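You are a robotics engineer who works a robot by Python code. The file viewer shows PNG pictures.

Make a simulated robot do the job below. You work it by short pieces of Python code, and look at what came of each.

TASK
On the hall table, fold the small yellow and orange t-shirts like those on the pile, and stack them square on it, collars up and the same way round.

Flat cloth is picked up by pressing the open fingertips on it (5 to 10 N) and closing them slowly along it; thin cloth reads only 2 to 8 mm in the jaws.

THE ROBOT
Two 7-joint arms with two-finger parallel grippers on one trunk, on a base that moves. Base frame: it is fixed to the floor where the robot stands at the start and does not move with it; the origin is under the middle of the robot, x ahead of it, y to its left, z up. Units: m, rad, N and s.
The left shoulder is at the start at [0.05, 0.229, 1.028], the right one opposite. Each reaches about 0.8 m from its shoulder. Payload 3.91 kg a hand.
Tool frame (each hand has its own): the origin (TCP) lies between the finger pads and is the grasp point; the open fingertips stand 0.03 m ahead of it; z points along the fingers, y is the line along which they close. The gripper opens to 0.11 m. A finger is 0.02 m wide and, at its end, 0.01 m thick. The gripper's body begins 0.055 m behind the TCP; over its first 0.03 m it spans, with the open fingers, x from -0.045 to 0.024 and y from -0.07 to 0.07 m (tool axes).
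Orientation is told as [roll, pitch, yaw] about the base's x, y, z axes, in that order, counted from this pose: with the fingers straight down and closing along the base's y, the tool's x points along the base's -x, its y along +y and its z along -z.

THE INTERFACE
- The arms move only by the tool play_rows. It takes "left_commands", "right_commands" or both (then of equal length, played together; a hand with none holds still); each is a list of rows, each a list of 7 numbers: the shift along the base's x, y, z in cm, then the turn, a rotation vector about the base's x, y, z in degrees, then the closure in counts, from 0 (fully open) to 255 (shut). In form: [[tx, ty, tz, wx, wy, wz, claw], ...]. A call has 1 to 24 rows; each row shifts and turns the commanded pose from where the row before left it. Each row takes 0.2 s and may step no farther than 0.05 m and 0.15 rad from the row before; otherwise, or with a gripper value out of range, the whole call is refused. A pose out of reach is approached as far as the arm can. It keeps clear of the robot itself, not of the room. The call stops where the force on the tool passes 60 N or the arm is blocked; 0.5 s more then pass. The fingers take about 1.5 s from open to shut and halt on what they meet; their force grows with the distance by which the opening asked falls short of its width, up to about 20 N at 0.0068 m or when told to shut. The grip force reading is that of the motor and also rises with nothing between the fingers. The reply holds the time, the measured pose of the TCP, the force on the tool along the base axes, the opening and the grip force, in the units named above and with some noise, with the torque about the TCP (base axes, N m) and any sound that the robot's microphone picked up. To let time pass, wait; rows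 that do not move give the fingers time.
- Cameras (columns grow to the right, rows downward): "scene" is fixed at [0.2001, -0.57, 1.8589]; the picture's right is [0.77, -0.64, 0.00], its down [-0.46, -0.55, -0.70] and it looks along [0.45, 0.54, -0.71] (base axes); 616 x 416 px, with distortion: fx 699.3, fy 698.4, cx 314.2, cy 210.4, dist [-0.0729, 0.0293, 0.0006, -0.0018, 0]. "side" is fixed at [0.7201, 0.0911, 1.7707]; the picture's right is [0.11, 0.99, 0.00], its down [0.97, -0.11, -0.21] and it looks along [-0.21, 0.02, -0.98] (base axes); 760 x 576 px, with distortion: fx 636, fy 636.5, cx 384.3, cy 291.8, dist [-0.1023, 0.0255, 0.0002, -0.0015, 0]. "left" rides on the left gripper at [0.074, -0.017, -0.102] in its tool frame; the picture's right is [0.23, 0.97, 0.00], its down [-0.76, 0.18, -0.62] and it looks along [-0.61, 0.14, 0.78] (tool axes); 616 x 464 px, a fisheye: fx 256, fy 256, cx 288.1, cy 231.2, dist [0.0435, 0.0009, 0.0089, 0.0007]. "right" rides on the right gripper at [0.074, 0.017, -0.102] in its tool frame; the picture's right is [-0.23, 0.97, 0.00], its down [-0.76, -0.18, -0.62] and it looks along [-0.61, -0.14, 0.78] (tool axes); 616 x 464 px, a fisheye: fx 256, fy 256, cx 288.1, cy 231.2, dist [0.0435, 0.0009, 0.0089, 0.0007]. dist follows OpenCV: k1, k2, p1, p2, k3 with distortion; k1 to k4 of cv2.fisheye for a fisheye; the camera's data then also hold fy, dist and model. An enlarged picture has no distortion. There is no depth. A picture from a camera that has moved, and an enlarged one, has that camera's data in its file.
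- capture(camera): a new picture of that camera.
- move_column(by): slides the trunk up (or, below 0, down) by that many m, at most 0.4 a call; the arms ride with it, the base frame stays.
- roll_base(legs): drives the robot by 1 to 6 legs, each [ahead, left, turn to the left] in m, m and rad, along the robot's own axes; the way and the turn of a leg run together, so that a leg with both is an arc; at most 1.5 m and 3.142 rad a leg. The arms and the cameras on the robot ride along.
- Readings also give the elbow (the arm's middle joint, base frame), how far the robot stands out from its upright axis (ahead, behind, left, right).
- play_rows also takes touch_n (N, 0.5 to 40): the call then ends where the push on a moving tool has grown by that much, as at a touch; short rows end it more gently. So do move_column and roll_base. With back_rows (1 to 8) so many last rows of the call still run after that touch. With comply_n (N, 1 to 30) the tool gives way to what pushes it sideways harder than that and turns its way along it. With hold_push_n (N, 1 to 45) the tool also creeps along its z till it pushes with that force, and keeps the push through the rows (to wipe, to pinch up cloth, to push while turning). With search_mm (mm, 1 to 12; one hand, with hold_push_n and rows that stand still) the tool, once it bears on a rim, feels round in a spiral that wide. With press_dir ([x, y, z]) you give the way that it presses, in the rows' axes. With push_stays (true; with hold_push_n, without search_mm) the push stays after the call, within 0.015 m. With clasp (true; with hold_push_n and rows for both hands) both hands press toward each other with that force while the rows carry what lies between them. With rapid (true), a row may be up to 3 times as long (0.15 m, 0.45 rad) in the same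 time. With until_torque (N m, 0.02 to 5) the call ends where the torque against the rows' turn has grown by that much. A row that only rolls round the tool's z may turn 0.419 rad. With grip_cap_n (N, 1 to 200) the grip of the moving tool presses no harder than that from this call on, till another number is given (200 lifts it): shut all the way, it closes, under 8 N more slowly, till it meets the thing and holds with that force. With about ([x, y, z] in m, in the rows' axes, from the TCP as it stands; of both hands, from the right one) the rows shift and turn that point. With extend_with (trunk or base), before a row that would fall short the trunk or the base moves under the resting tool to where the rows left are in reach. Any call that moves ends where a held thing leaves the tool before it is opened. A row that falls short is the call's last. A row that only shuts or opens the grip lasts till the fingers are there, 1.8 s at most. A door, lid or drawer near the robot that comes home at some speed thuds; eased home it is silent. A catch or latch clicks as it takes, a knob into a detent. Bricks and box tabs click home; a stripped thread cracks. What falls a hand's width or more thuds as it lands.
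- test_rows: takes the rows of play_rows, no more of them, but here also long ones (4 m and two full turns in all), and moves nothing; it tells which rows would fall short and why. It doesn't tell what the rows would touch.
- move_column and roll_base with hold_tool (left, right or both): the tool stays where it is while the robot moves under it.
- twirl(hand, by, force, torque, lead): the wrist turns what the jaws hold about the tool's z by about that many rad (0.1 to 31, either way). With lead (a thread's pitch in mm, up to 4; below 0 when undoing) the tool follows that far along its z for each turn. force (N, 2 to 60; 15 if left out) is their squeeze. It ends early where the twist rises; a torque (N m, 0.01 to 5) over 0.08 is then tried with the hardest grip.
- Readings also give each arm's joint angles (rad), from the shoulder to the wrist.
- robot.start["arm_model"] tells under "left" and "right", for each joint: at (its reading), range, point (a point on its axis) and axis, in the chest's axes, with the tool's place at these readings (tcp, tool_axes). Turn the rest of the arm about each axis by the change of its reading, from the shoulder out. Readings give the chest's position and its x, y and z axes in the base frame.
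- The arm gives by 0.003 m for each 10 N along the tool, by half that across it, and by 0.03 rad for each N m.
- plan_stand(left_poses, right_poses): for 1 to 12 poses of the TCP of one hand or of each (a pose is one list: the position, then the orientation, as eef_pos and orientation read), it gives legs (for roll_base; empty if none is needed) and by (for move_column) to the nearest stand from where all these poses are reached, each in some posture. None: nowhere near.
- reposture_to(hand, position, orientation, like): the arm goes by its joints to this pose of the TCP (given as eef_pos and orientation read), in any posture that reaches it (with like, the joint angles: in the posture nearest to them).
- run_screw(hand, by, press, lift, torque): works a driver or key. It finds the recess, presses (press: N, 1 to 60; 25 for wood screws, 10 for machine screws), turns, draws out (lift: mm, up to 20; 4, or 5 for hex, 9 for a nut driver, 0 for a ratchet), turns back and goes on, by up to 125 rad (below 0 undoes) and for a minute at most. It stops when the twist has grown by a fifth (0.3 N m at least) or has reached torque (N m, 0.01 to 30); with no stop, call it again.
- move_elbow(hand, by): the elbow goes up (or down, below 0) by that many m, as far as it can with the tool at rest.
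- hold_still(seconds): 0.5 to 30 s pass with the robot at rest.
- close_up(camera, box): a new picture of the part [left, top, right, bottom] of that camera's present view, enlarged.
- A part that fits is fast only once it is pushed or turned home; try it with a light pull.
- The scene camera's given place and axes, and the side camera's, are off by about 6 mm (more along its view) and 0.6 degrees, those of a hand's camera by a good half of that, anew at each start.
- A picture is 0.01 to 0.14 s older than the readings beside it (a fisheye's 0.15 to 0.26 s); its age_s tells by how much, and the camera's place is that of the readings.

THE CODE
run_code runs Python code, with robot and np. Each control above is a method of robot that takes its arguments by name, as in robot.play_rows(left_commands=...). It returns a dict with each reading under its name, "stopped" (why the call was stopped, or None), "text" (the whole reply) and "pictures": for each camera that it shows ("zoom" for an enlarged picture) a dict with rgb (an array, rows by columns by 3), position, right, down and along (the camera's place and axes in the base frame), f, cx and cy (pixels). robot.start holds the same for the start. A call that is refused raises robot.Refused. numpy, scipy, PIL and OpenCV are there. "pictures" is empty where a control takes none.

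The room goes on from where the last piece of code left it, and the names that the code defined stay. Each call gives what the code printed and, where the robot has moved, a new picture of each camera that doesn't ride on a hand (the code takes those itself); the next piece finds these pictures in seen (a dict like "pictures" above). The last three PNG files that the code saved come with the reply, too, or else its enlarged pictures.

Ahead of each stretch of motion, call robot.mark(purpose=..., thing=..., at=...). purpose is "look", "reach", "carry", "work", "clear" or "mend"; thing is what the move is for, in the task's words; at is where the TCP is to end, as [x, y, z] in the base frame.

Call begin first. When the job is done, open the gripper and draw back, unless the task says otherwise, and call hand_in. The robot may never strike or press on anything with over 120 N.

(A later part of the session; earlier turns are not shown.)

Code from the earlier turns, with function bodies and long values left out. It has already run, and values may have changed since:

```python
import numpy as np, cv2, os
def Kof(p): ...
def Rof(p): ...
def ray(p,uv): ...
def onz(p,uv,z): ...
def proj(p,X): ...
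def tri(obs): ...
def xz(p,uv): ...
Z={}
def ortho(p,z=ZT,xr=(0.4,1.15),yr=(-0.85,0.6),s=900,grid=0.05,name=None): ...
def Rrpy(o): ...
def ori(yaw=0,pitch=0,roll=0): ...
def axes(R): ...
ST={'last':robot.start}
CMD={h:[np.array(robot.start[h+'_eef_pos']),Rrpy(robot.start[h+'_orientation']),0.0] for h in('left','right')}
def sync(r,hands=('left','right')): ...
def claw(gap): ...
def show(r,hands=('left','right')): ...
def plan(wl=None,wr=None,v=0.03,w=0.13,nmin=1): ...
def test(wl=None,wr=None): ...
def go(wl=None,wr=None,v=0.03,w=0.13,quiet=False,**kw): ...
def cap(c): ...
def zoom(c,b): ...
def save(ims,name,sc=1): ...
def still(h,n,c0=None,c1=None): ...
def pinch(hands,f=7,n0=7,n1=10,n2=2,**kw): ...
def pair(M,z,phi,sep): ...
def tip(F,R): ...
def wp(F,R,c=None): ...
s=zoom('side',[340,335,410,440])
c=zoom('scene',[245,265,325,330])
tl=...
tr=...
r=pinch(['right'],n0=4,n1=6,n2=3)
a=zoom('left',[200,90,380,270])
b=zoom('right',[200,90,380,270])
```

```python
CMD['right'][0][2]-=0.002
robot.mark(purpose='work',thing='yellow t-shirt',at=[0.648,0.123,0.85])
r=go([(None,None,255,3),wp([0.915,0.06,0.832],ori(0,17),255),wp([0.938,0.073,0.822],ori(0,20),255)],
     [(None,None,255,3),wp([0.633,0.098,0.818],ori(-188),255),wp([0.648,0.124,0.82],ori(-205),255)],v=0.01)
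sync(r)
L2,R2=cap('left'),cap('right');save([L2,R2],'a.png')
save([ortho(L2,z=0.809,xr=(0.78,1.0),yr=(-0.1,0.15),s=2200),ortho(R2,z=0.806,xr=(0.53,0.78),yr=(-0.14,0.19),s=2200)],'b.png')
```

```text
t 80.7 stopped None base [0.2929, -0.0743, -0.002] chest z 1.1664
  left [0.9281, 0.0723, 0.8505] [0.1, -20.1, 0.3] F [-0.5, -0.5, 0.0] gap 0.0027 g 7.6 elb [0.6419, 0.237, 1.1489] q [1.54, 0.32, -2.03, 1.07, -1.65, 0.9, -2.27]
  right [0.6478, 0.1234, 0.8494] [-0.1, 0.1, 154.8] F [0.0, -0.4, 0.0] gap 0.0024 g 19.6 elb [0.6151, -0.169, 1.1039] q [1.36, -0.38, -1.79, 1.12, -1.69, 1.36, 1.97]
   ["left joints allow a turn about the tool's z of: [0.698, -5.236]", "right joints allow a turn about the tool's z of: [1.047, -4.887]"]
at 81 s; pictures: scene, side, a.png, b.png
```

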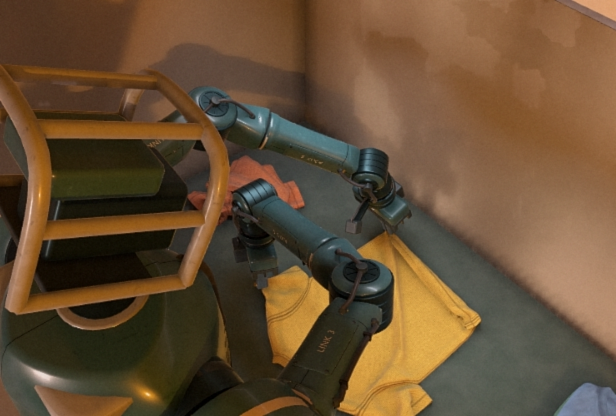

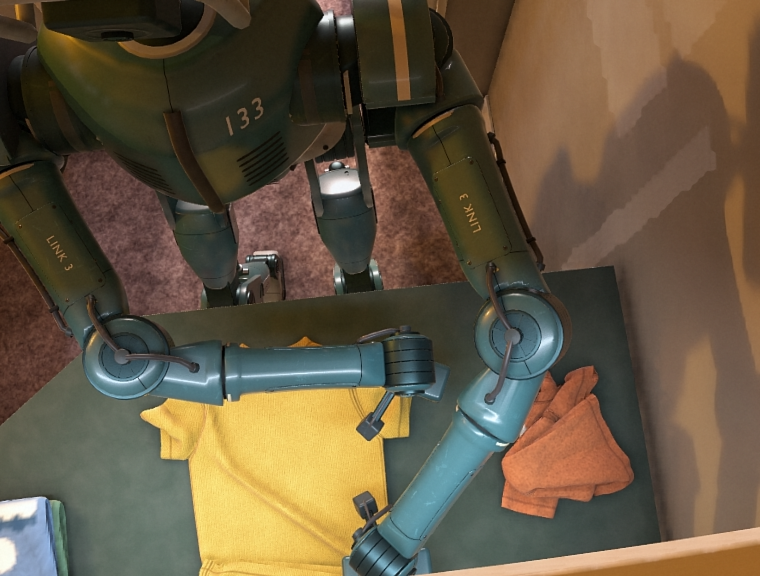

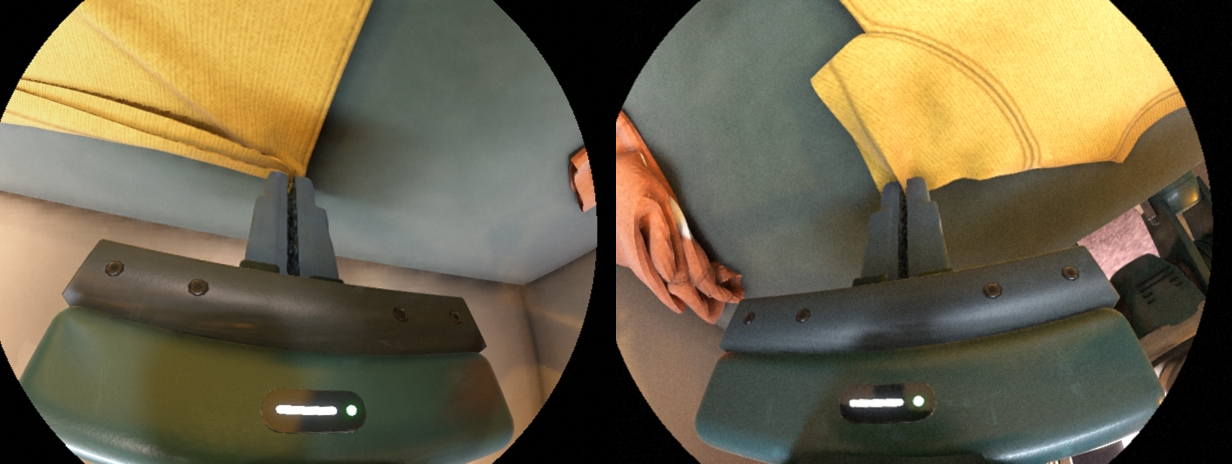

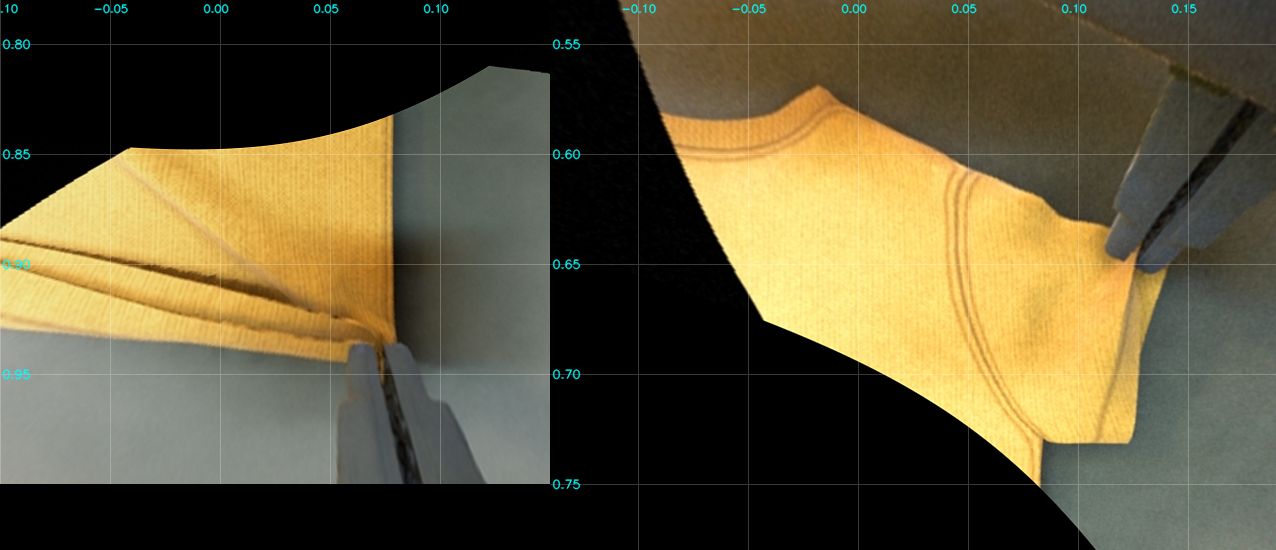

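```python
robot.mark(purpose='work',thing='yellow t-shirt',at=[0.648,-0.10,0.84])
tl=[wp([0.938,0.052,0.845],ori(0,20)),wp([0.938,0.009,0.866],ori(0,20,5)),wp([0.938,-0.028,0.843],ori(0,21,10)),wp([0.938,-0.049,0.819],ori(0,22,15))]
tr=[wp([0.648,0.085,0.862],ori(-195,0,5)),wp([0.648,0.015,0.905],ori(-180,0,15)),wp([0.648,-0.05,0.86],ori(-165,0,25)),wp([0.648,-0.090,0.816],ori(-155,0,30))]
r=go(tl,tr,v=0.015)
L2,R2=cap('left'),cap('right');save([L2,R2],'a.png')
ortho(cap('side'),z=0.807,xr=(0.5,0.95),yr=(-0.35,0.15),s=1500,name='b.png');
```

```text
t 85.5 stopped None base [0.2929, -0.0743, -0.002] chest z 1.1673
  left [0.9254, -0.0562, 0.8468] [15.8, -21.4, -5.7] F [0.4, -0.6, 0.1] gap 0.0027 g 7.8 elb [0.6392, 0.081, 1.122] q [1.45, -0.19, -2.1, 0.62, -1.71, 1.12, -2.22]
  right [0.6474, -0.1048, 0.8418] [-27.7, 12.1, -157.6] F [0.1, 0.1, 0.4] gap 0.0024 g 20.6 elb [0.5811, -0.4808, 1.089] q [1.27, 0.68, -1.78, 2.01, -1.84, 0.8, 0.89]
   ["left joints allow a turn about the tool's z of: [0.698, -5.236]", "right joints allow a turn about the tool's z of: [2.269, -4.189]"]
at 86 s; pictures: scene, side, a.png, b.png
```

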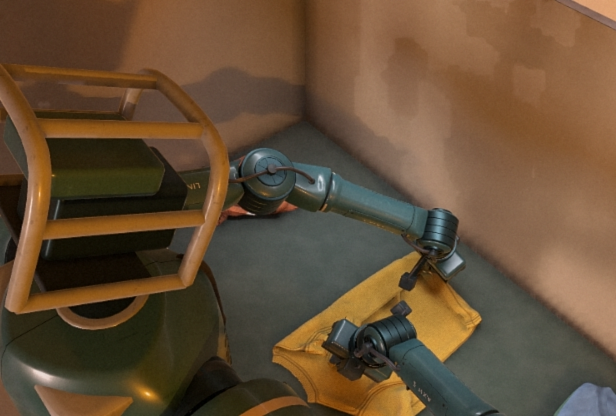

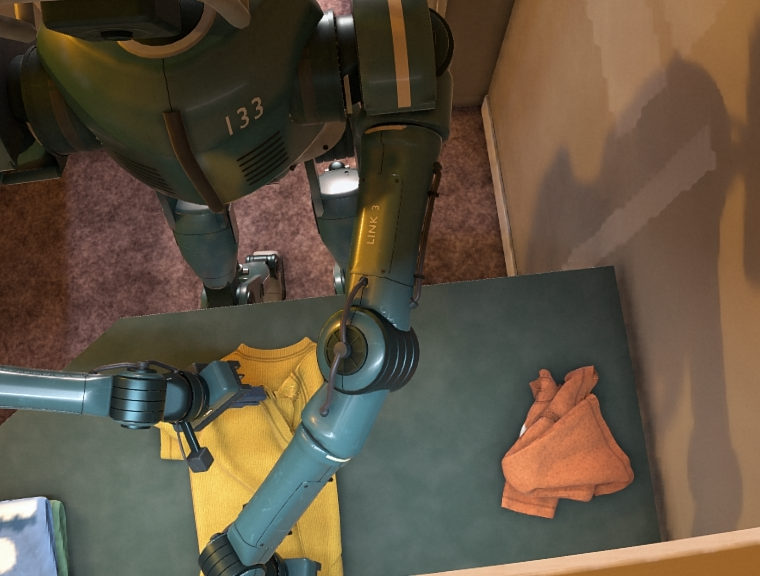

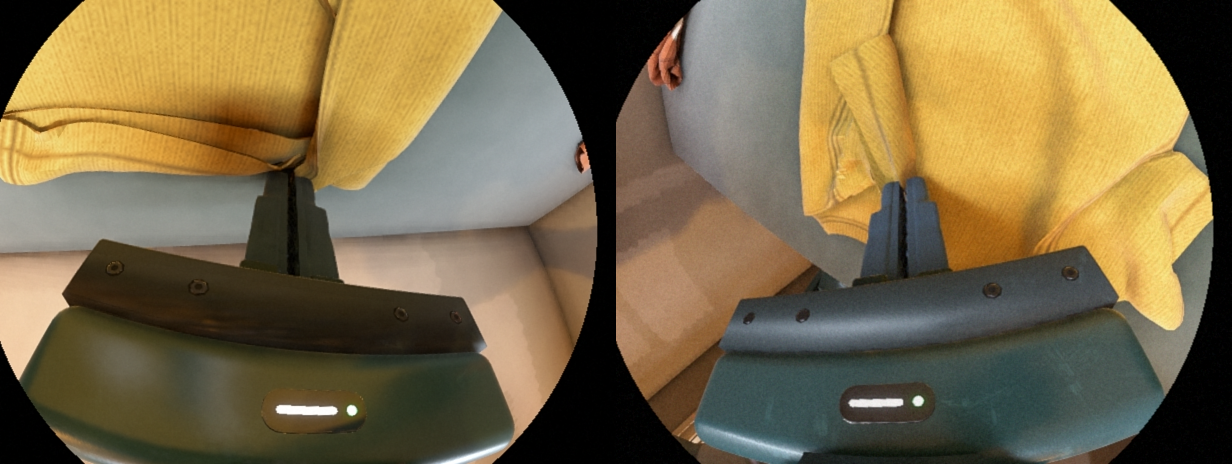

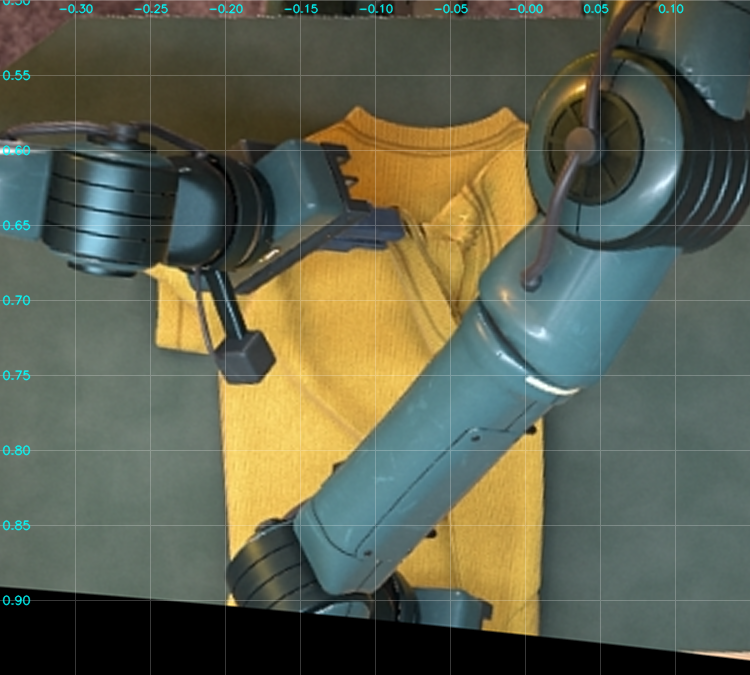

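```python
a=zoom('side',[235,330,335,440]);b=zoom('right',[175,15,345,255]);save([a,b],'a.png')
save([ortho(R2,z=0.81,xr=(0.53,0.82),yr=(-0.28,0.06),s=2200),ortho(L2,z=0.812,xr=(0.78,1.0),yr=(-0.24,0.05),s=2200)],'b.png')
```

```text
at 86 s; pictures: a.png, b.png
```

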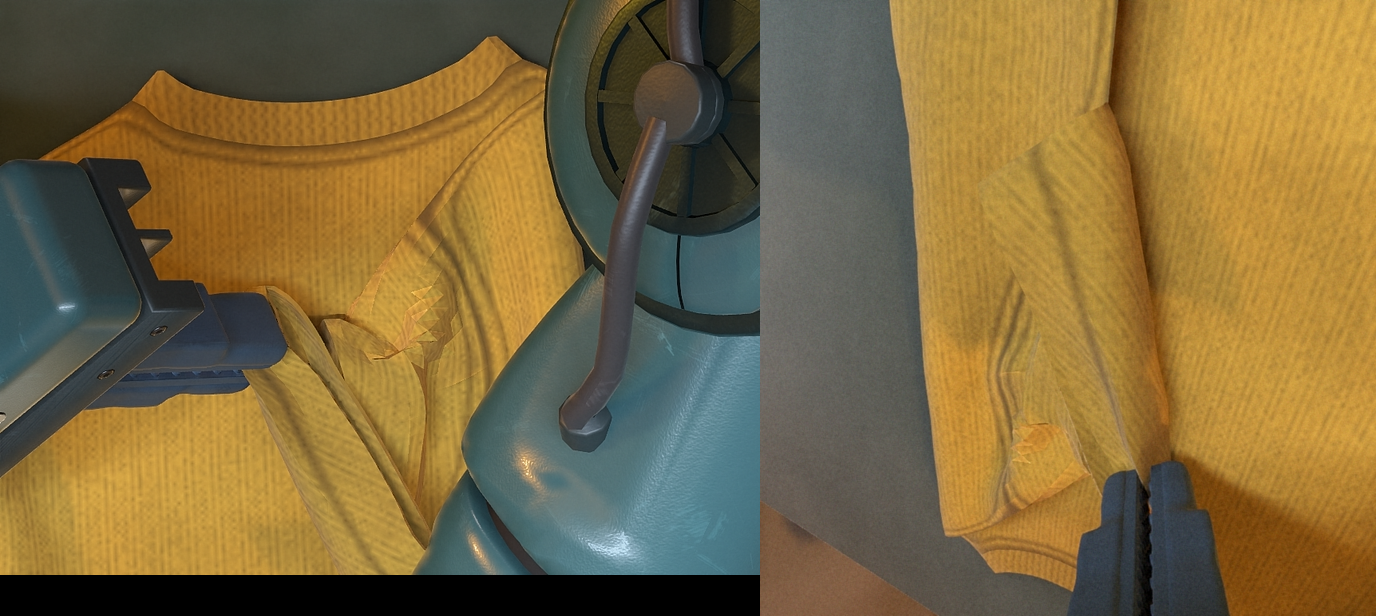

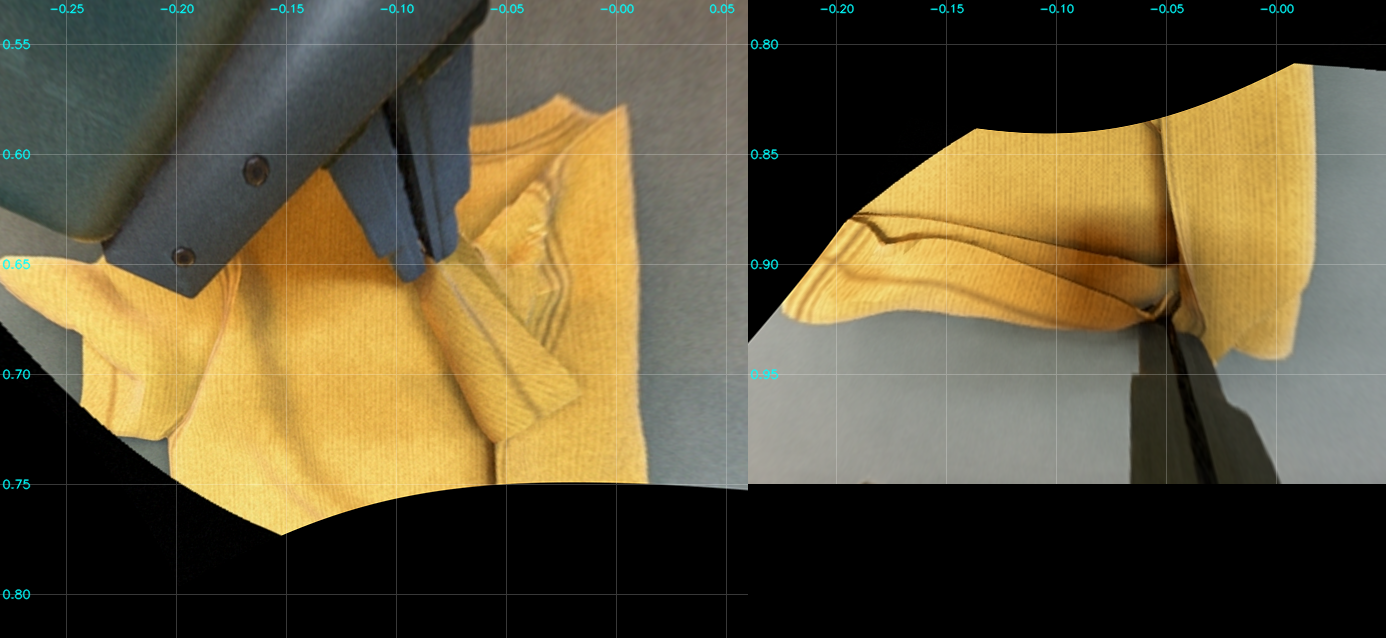

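```python
sync(ST['last'])
rl=[(*wp([0.938,-0.051,0.822],ori(0,22,15),claw(.022)),4),wp([0.925,-0.06,0.86],ori(0,22,12),claw(.03))]
rr=[(*wp([0.648,-0.093,0.821],ori(-155,0,30),claw(.022)),4),wp([0.648,-0.12,0.86],ori(-160,0,25),claw(.03))]
tl=[wp([0.80,0.02,0.88],ori(0,10)),wp([0.64,-0.04,0.88],ori(0,0)),wp([0.645,-0.245,0.87],ori(10,0),claw(.036))]
tr=[wp([0.70,-0.24,0.88],ori(-175,0,5)),wp([0.88,-0.23,0.87],ori(-180,10)),wp([0.905,-0.212,0.86],ori(-180,15),claw(.036))]
test(rl+tl,rr+tr)
robot.mark(purpose='clear',thing='yellow t-shirt',at=[0.648,-0.13,0.885])
r=go(rl,rr,v=0.02,quiet=True)
robot.mark(purpose='reach',thing='yellow t-shirt',at=[0.645,-0.255,0.835])
r=go(tl,tr,v=0.04)
L2,R2=cap('left'),cap('right');save([L2,R2],'a.png')
save([ortho(L2,z=0.81,xr=(0.55,0.80),yr=(-0.32,-0.05),s=2200),ortho(R2,z=0.808,xr=(0.75,1.0),yr=(-0.28,0.04),s=2200)],'b.png')
```

```text
every row is in reach
t 91.3 stopped None base [0.2929, -0.0743, -0.002] chest z 1.1679
  left [0.6443, -0.2456, 0.8997] [0.1, -0.3, 9.6] F [-0.2, 0.3, 0.3] gap 0.0366 g 0.1 elb [0.629, 0.04, 1.179] q [1.63, -0.32, -1.9, 1.3, -1.42, 1.26, -1.38]
  right [0.8973, -0.2127, 0.8887] [0.0, 15.0, -179.9] F [-0.1, 0.0, 0.1] gap 0.0364 g 0.0 elb [0.6309, -0.4081, 1.1431] q [1.5, 0.42, -1.77, 1.21, -1.76, 1.16, 0.86]
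   ["left joints allow a turn about the tool's z of: [1.571, -4.363]", "right joints allow a turn about the tool's z of: [2.094, -3.84]"]
at 91 s; pictures: scene, side, a.png, b.png
```

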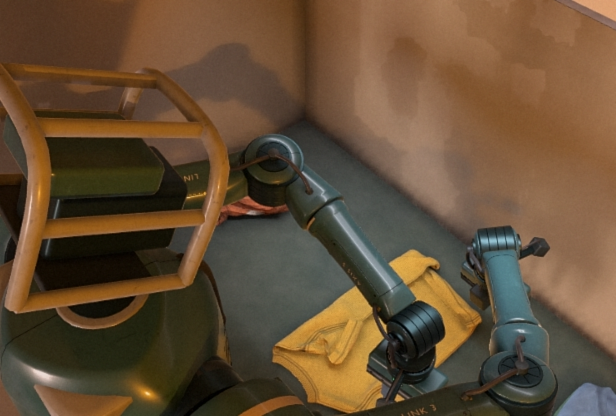

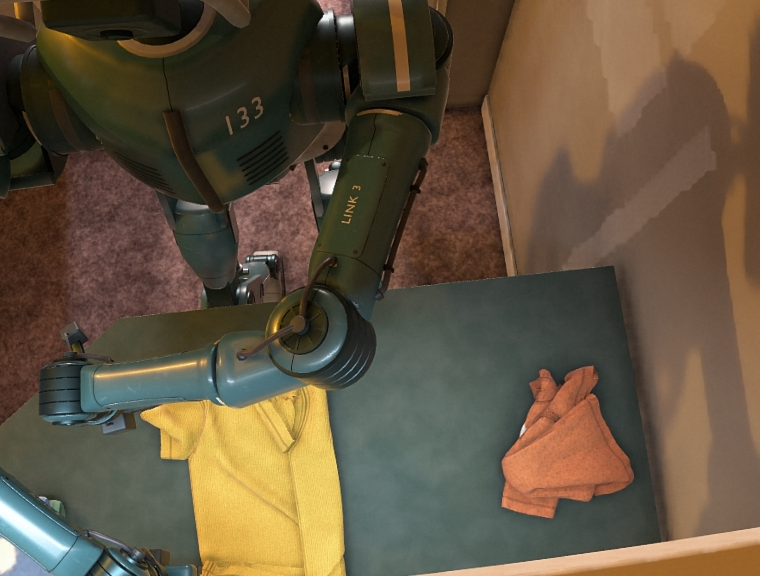

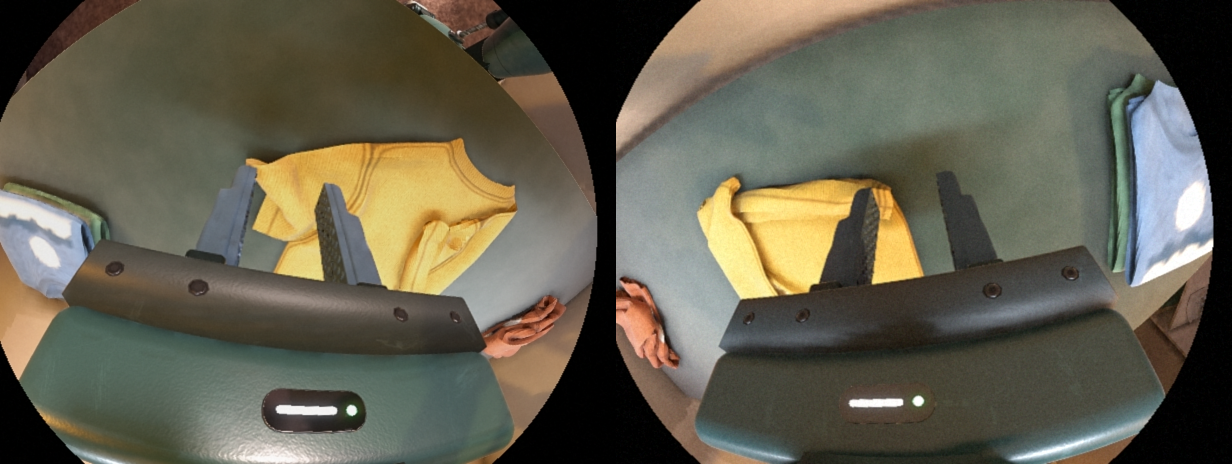

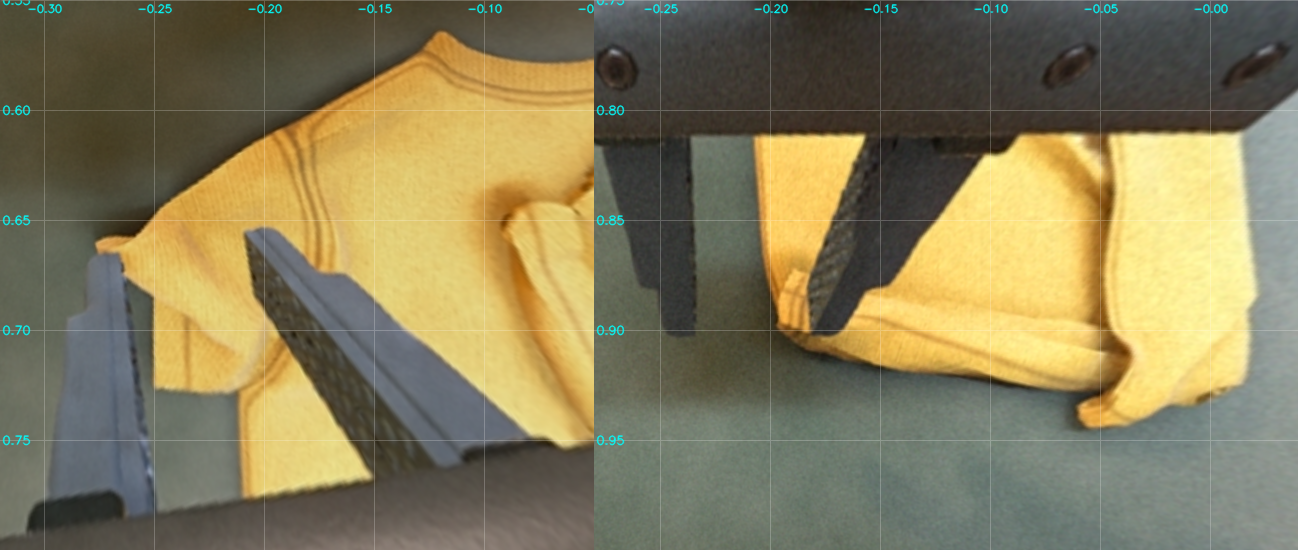

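```python
Z['a']=zoom('side',[130,385,215,465]);Z['b']=zoom('left',[230,130,330,250]);Z['c']=zoom('scene',[440,285,500,335]);Z['d']=zoom('right',[225,160,305,240]);Z['e']=zoom('side',[180,540,240,576])
save([Z['a'],Z['b']],'a.png');save([Z['c'],Z['d']],'b.png');save([Z['e']],'c.png',0.6)
```

```text
at 91 s; pictures: a.png, b.png, c.png
```

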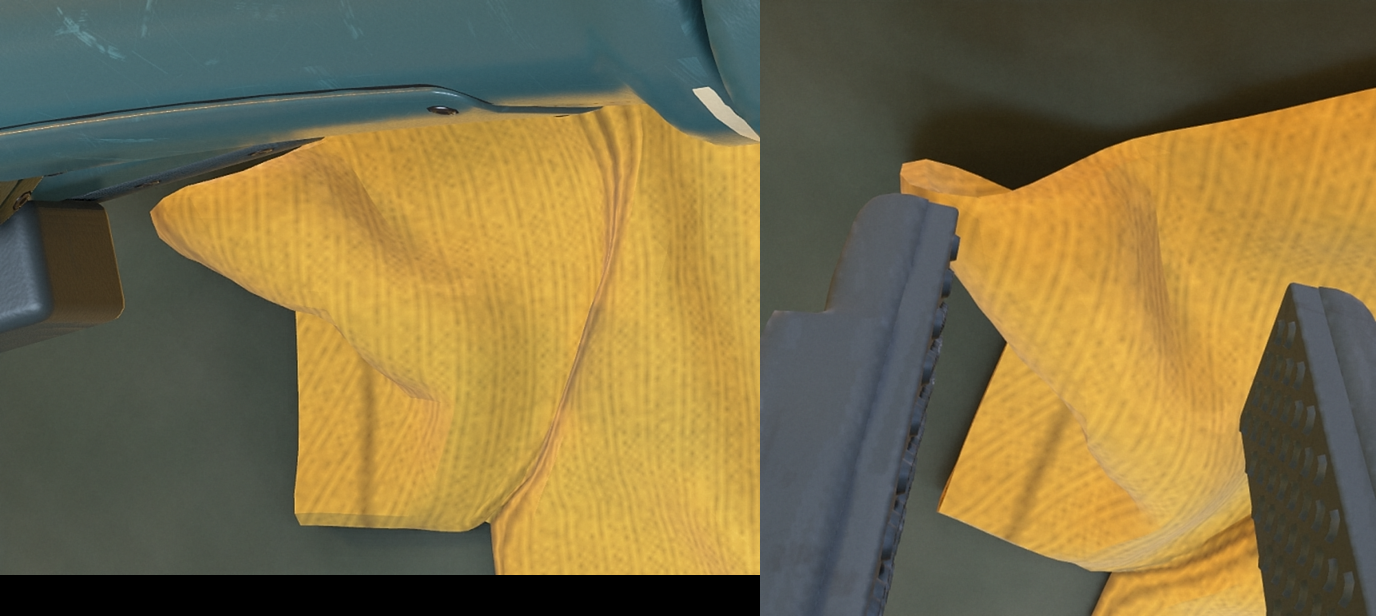

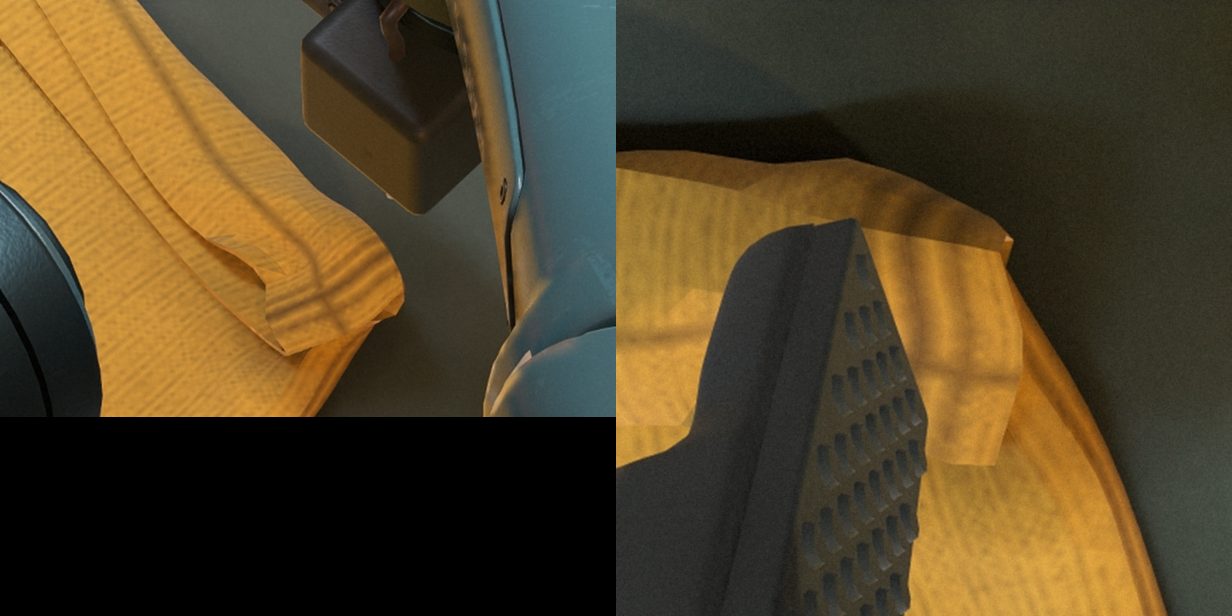

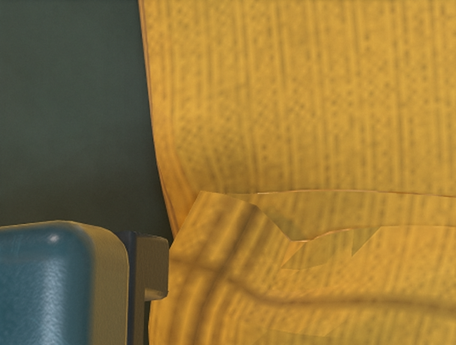

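```python
print('hem tip',tri([(Z['c'],(288,355)),(Z['d'],(380,464)),(Z['e'],(336,319))]))
print('hem seam/stitch',tri([(Z['c'],(322,292)),(Z['d'],(328,367)),(Z['e'],(358,465))]))
print('hem fold',tri([(Z['c'],(403,300)),(Z['d'],(394,240))]))
print('sleeve tip',tri([(Z['a'],(152,213)),(Z['b'],(141,185))]))
print('cuff low',tri([(Z['a'],(297,522)),(Z['b'],(179,513))]))
print('sleeve top edge',tri([(Z['a'],(315,142)),(Z['b'],(345,150))]))
print('armpit',tri([(Z['a'],(490,521)),(Z['b'],(348,573))]))
Z['pileR2']=zoom('right',[470,60,600,300]);Z['pileL2']=zoom('left',[0,170,120,305])
save([ortho(Z['pileR2'],z=0.843,xr=(0.72,1.0),yr=(-0.62,-0.35),s=2000),ortho(Z['pileL2'],z=0.845,xr=(0.72,1.0),yr=(-0.62,-0.35),s=2000)],'a.png')
save([Z['pileR2'],zoom('right',[240,230,360,300])],'b.png',0.8)
```

```text
hem tip (array([ 0.87748619, -0.18799285,  0.81387007]), [0.0015, 0.005, 0.0056])
hem seam/stitch (array([ 0.89172502, -0.18495693,  0.81998552]), [0.0021, 0.0065, 0.0066])
hem fold (array([ 0.89956663, -0.19902926,  0.82400384]), [0.0013, 0.0013])
sleeve tip (array([ 0.66371995, -0.27416227,  0.80906291]), [0.0013, 0.0013])
cuff low (array([ 0.73113721, -0.24711824,  0.80350674]), [0.0007, 0.0007])
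sleeve top edge (array([ 0.65143587, -0.24380224,  0.79335391]), [0.0009, 0.0009])
armpit (array([ 0.73579046, -0.20777717,  0.79935914]), [0.001, 0.001])
at 91 s; pictures: a.png, b.png
```

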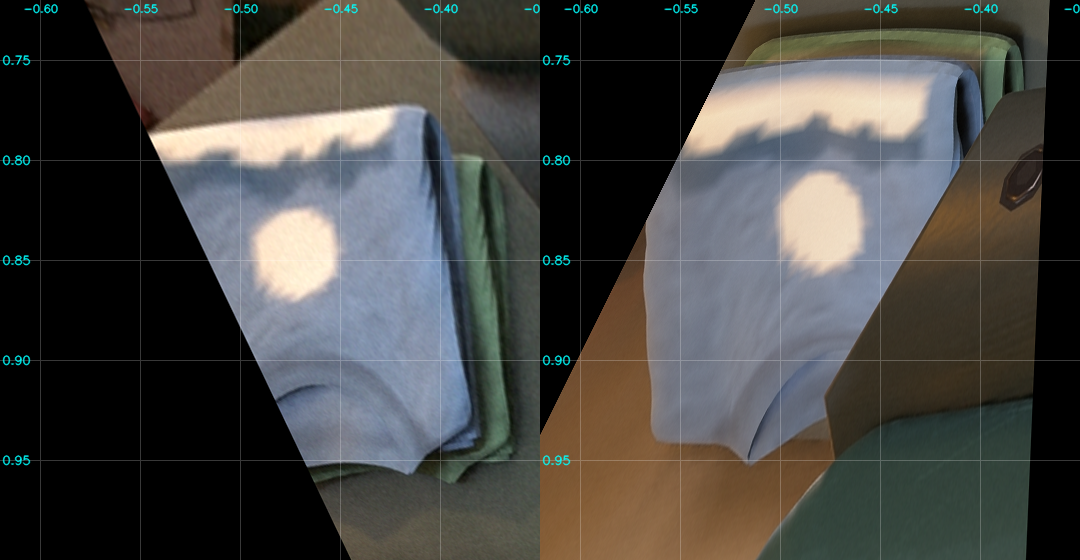

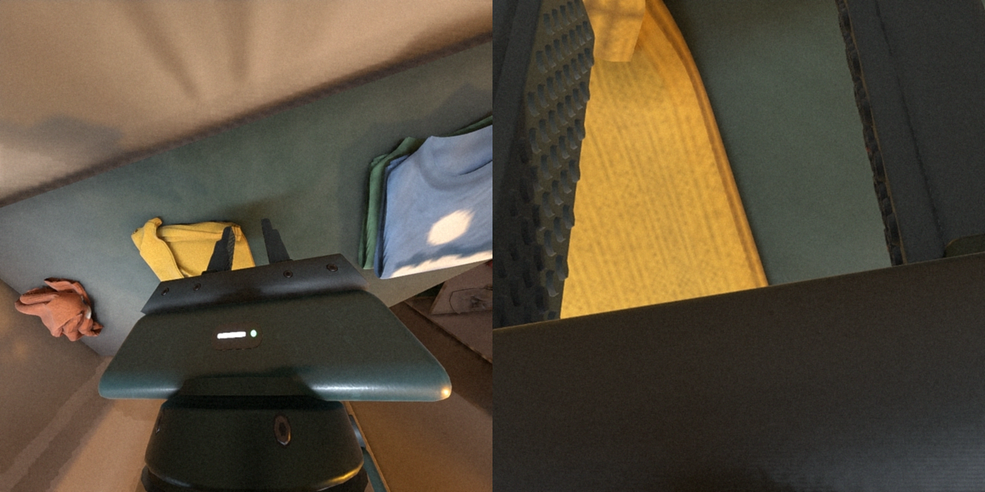

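```python
sync(ST['last'])
def pinch(hands,f=7,n0=4,n1=6,n2=3,**kw):
    r=robot.play_rows(**{h+'_commands':still(h,n0)+still(h,n1,None,255)+still(h,n2,255) for h in hands},hold_push_n=f,**kw)
    sync(r,hands)
    for h in hands:
        CMD[h][2]=255; CMD[h][0]=CMD[h][0]+axes(CMD[h][1])[:,2]*0.0003*abs(r[h+'_ft_force'][2])
    show(r,hands);return r
def show(r,hands=('left','right')):
    print('t',r.get('t'),'stopped',r.get('stopped'),'base',r.get('robot x, y, heading'),'chest z',r.get('chest position',[0,0,0])[2])
    for h in hands:
        if h+'_eef_pos' in r:
            F=np.array(r[h+'_eef_pos'])+0.03*axes(Rrpy(r[h+'_orientation']))[:,2]
            print(' ',h,'tips',F.round(4).tolist(),np.degrees(r[h+'_orientation']).round(0).tolist(),'F',r[h+'_ft_force'],'gap',r[h+'_finger_gap'],'g',r[h+'_gripper_force'],'elb',np.round(r[h+'_elbow'],2).tolist(),'q',np.round(r[h+'_joint angles'],1).tolist())
    std=('t:','left_','right_','trunk travel','robot x','stands out','chest','left joints allow','right joints allow')
    ex=[l for l in r['text'].split('\n') if not l.startswith(std)]
    if ex: print('  ',ex)
robot.mark(purpose='reach',thing='yellow t-shirt',at=[0.662,-0.252,0.835])
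r=go([wp([0.662,-0.252,0.835],ori(30),claw(.032)),wp([0.662,-0.252,0.812],ori(30))],[wp([0.889,-0.176,0.84],ori(-180,8),claw(.030)),wp([0.889,-0.176,0.811],ori(-180,8))],v=0.018,quiet=True)
r=pinch(['left','right'],f=6)
a=zoom('left',[200,90,380,270]);b=zoom('right',[200,90,380,270]);save([a,b],'a.png',0.7)
robot.mark(purpose='work',thing='yellow t-shirt',at=[0.648,-0.252,0.85])
r=go([(None,None,255,2),wp([0.657,-0.252,0.82],ori(30),255),wp([0.648,-0.254,0.82],ori(30),255)],
     [(None,None,255,2),wp([0.90,-0.185,0.83],ori(-180,12),255),wp([0.932,-0.20,0.822],ori(-180,18),255)],v=0.01)
sync(r)
L2,R2=cap('left'),cap('right');save([L2,R2],'b.png')
save([ortho(L2,z=0.81,xr=(0.55,0.80),yr=(-0.32,-0.0),s=2000),ortho(R2,z=0.808,xr=(0.75,1.0),yr=(-0.28,0.04),s=2000)],'c.png')
```

```text
t 101.4 stopped None base [0.2929, -0.0743, -0.002] chest z 1.1671
  left tips [0.6625, -0.2517, 0.8056] [0.0, 0.0, 30.0] F [-0.6, 1.7, 5.9] gap 0.0071 g 7.6 elb [0.62, 0.03, 1.13] q [1.5, -0.4, -2.0, 1.1, -1.5, 1.2, -1.1]
  right tips [0.891, -0.1749, 0.803] [0.0, 8.0, -180.0] F [0.3, 0.3, 6.0] gap 0.0053 g 4.2 elb [0.64, -0.36, 1.11] q [1.4, 0.3, -1.8, 1.0, -1.7, 1.2, 0.8]
t 104.2 stopped None base [0.2929, -0.0743, -0.002] chest z 1.1669
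  left tips [0.6485, -0.2545, 0.8191] [-0.0, 0.0, 30.0] F [0.5, 0.5, 0.1] gap 0.0044 g 20.0 elb [0.62, 0.03, 1.14] q [1.5, -0.4, -2.0, 1.2, -1.5, 1.2, -1.1]
  right tips [0.9314, -0.2005, 0.819] [0.0, 18.0, 180.0] F [-1.0, -0.1, -0.3] gap 0.0029 g 20.3 elb [0.64, -0.38, 1.12] q [1.4, 0.3, -1.8, 1.0, -1.8, 1.1, 0.8]
at 104 s; pictures: scene, side, a.png, b.png, c.png
```

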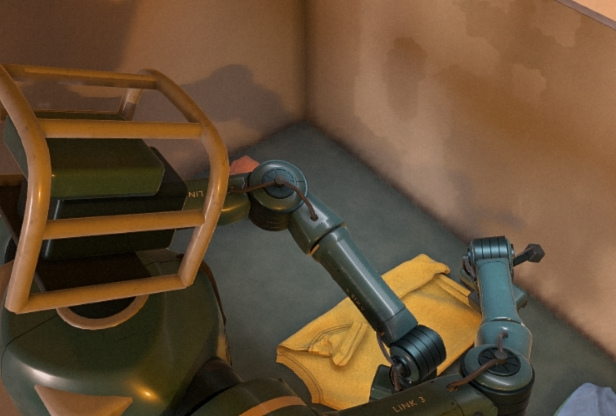

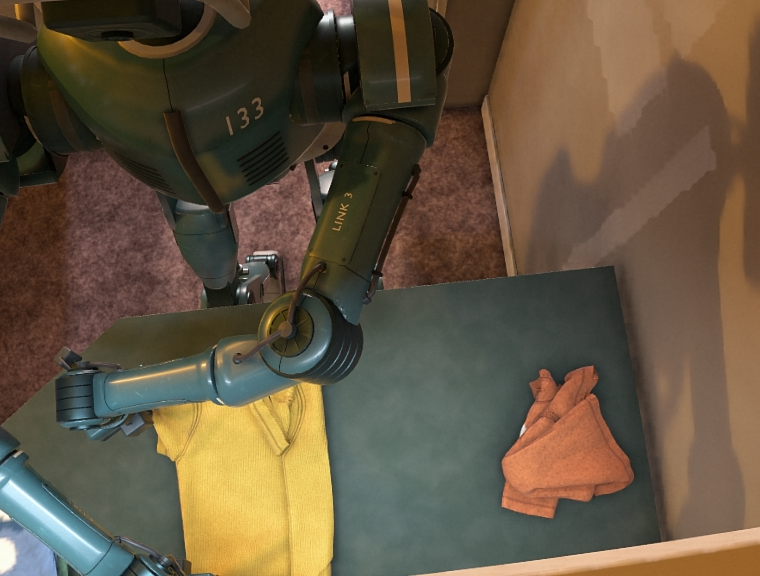

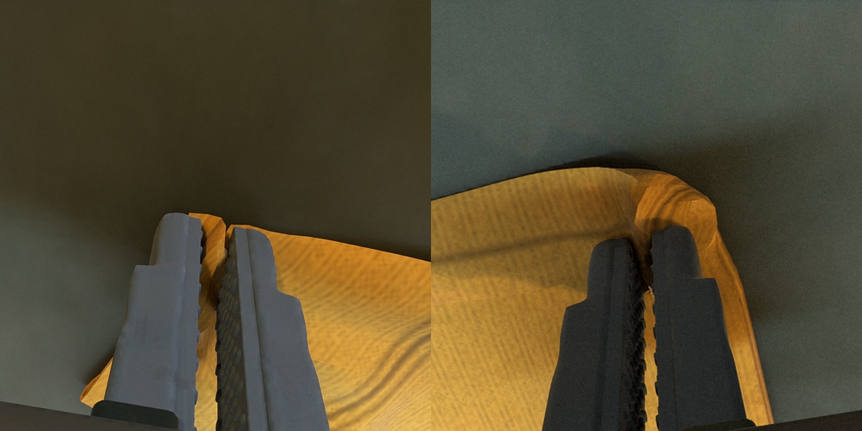

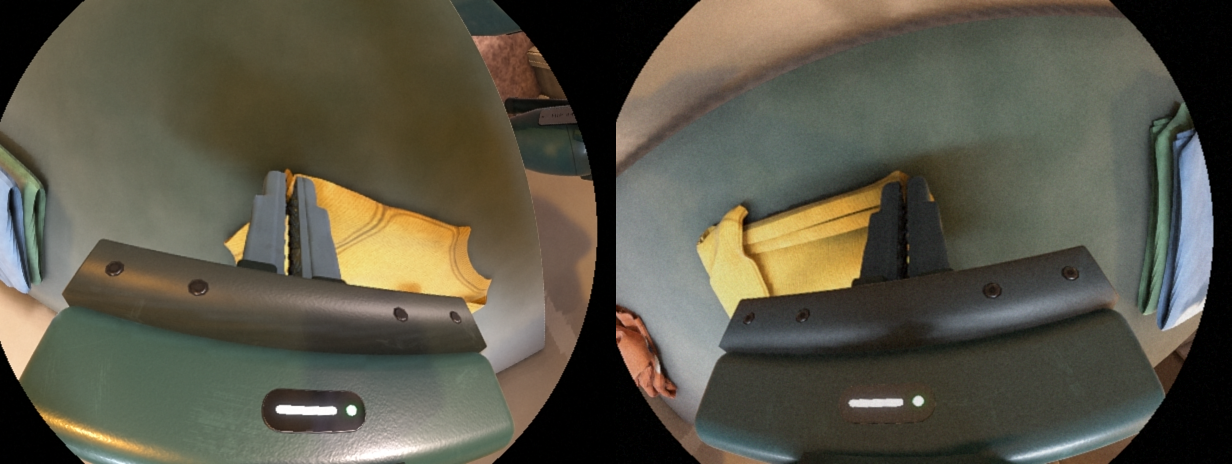

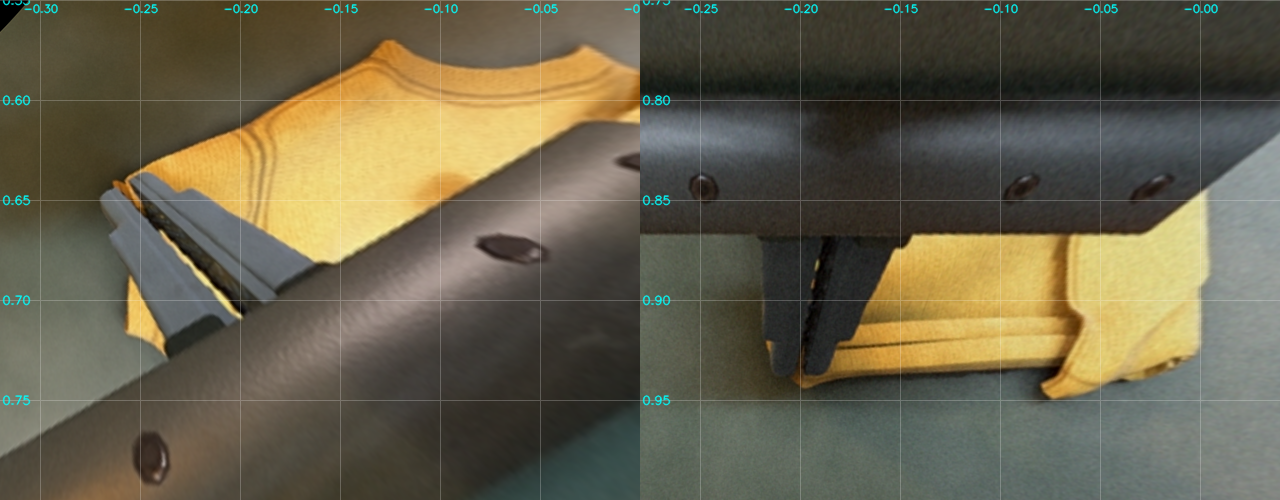

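```python
tl=[wp([0.648,-0.225,0.853],ori(20,0,-4)),wp([0.648,-0.165,0.883],ori(0,0,-12)),wp([0.648,-0.11,0.857],ori(-15,0,-22)),wp([0.648,-0.070,0.824],ori(-25,0,-28))]
tr=[wp([0.932,-0.19,0.832],ori(-180,18)),wp([0.932,-0.163,0.842],ori(-180,18,-5)),wp([0.932,-0.142,0.83],ori(-180,19,-10)),wp([0.932,-0.127,0.815],ori(-180,20,-15))]
test(tl,tr)
robot.mark(purpose='work',thing='yellow t-shirt',at=[0.648,-0.056,0.85])
r=go(tl,tr,v=0.015)
L2,R2=cap('left'),cap('right');save([L2,R2],'a.png')
ortho(cap('side'),z=0.807,xr=(0.5,0.95),yr=(-0.3,0.1),s=1400,name='b.png');
```

```text
every row is in reach
t 108.3 stopped None base [0.2929, -0.0743, -0.002] chest z 1.1669
  left tips [0.6477, -0.0697, 0.824] [-25.0, -11.0, -23.0] F [0.4, 0.0, 0.9] gap 0.0043 g 20.0 elb [0.61, 0.3, 1.14] q [1.5, 0.6, -2.0, 2.0, -1.8, 0.7, -2.1]
  right tips [0.9322, -0.1279, 0.8166] [16.0, 19.0, -175.0] F [-0.6, -0.4, 0.7] gap 0.0027 g 20.1 elb [0.64, -0.26, 1.11] q [1.4, -0.1, -1.9, 0.7, -1.9, 1.2, 0.9]
at 109 s; pictures: scene, side, a.png, b.png
```

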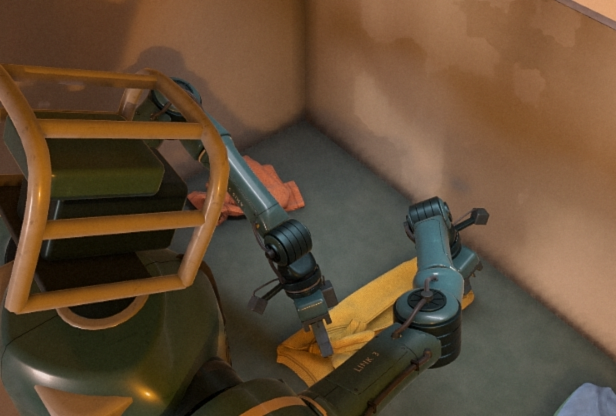

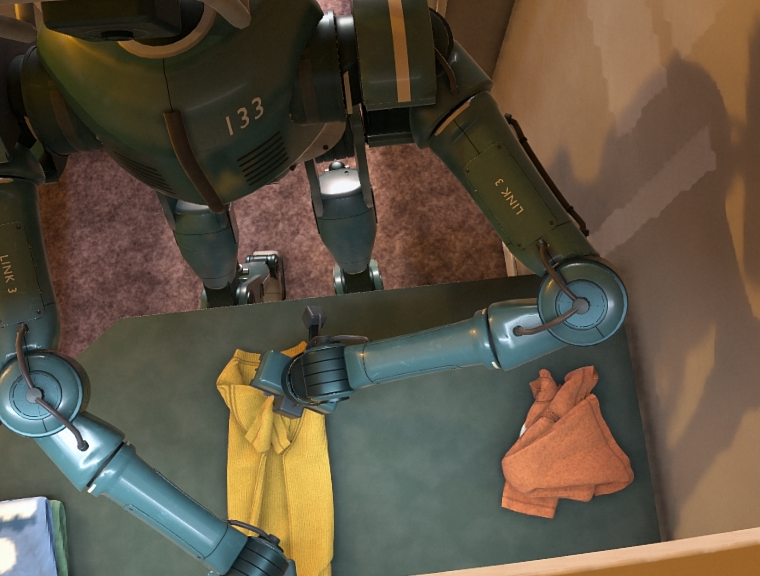

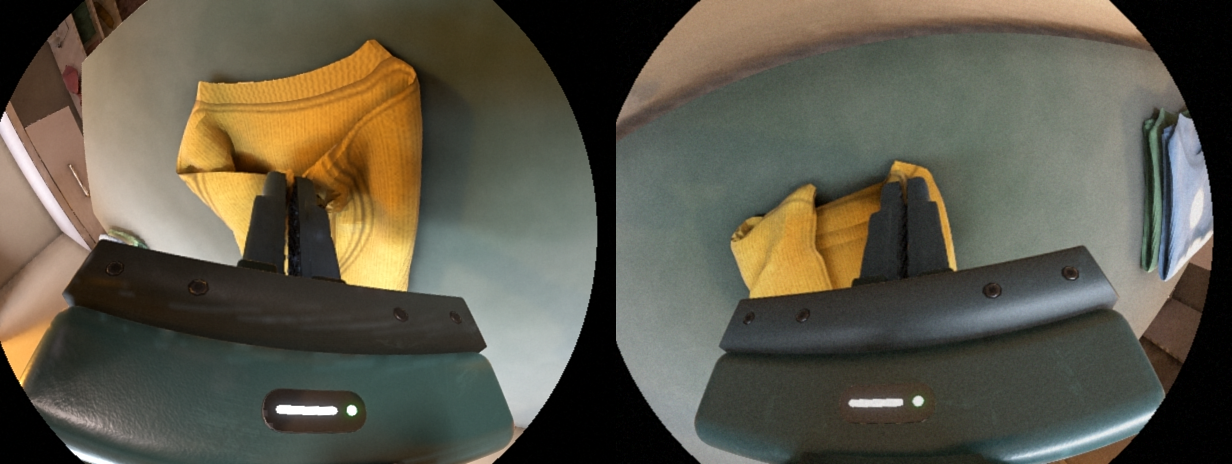

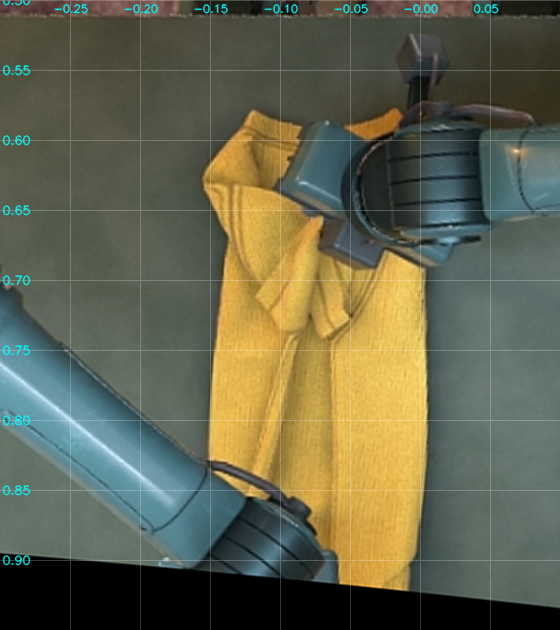

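```python
a=zoom('side',[205,335,315,465]);b=zoom('left',[165,55,335,255]);c=zoom('scene',[265,290,405,400]);save([a,b],'a.png');save([c],'b.png',1.6)
```

```text
at 109 s; pictures: a.png, b.png
```

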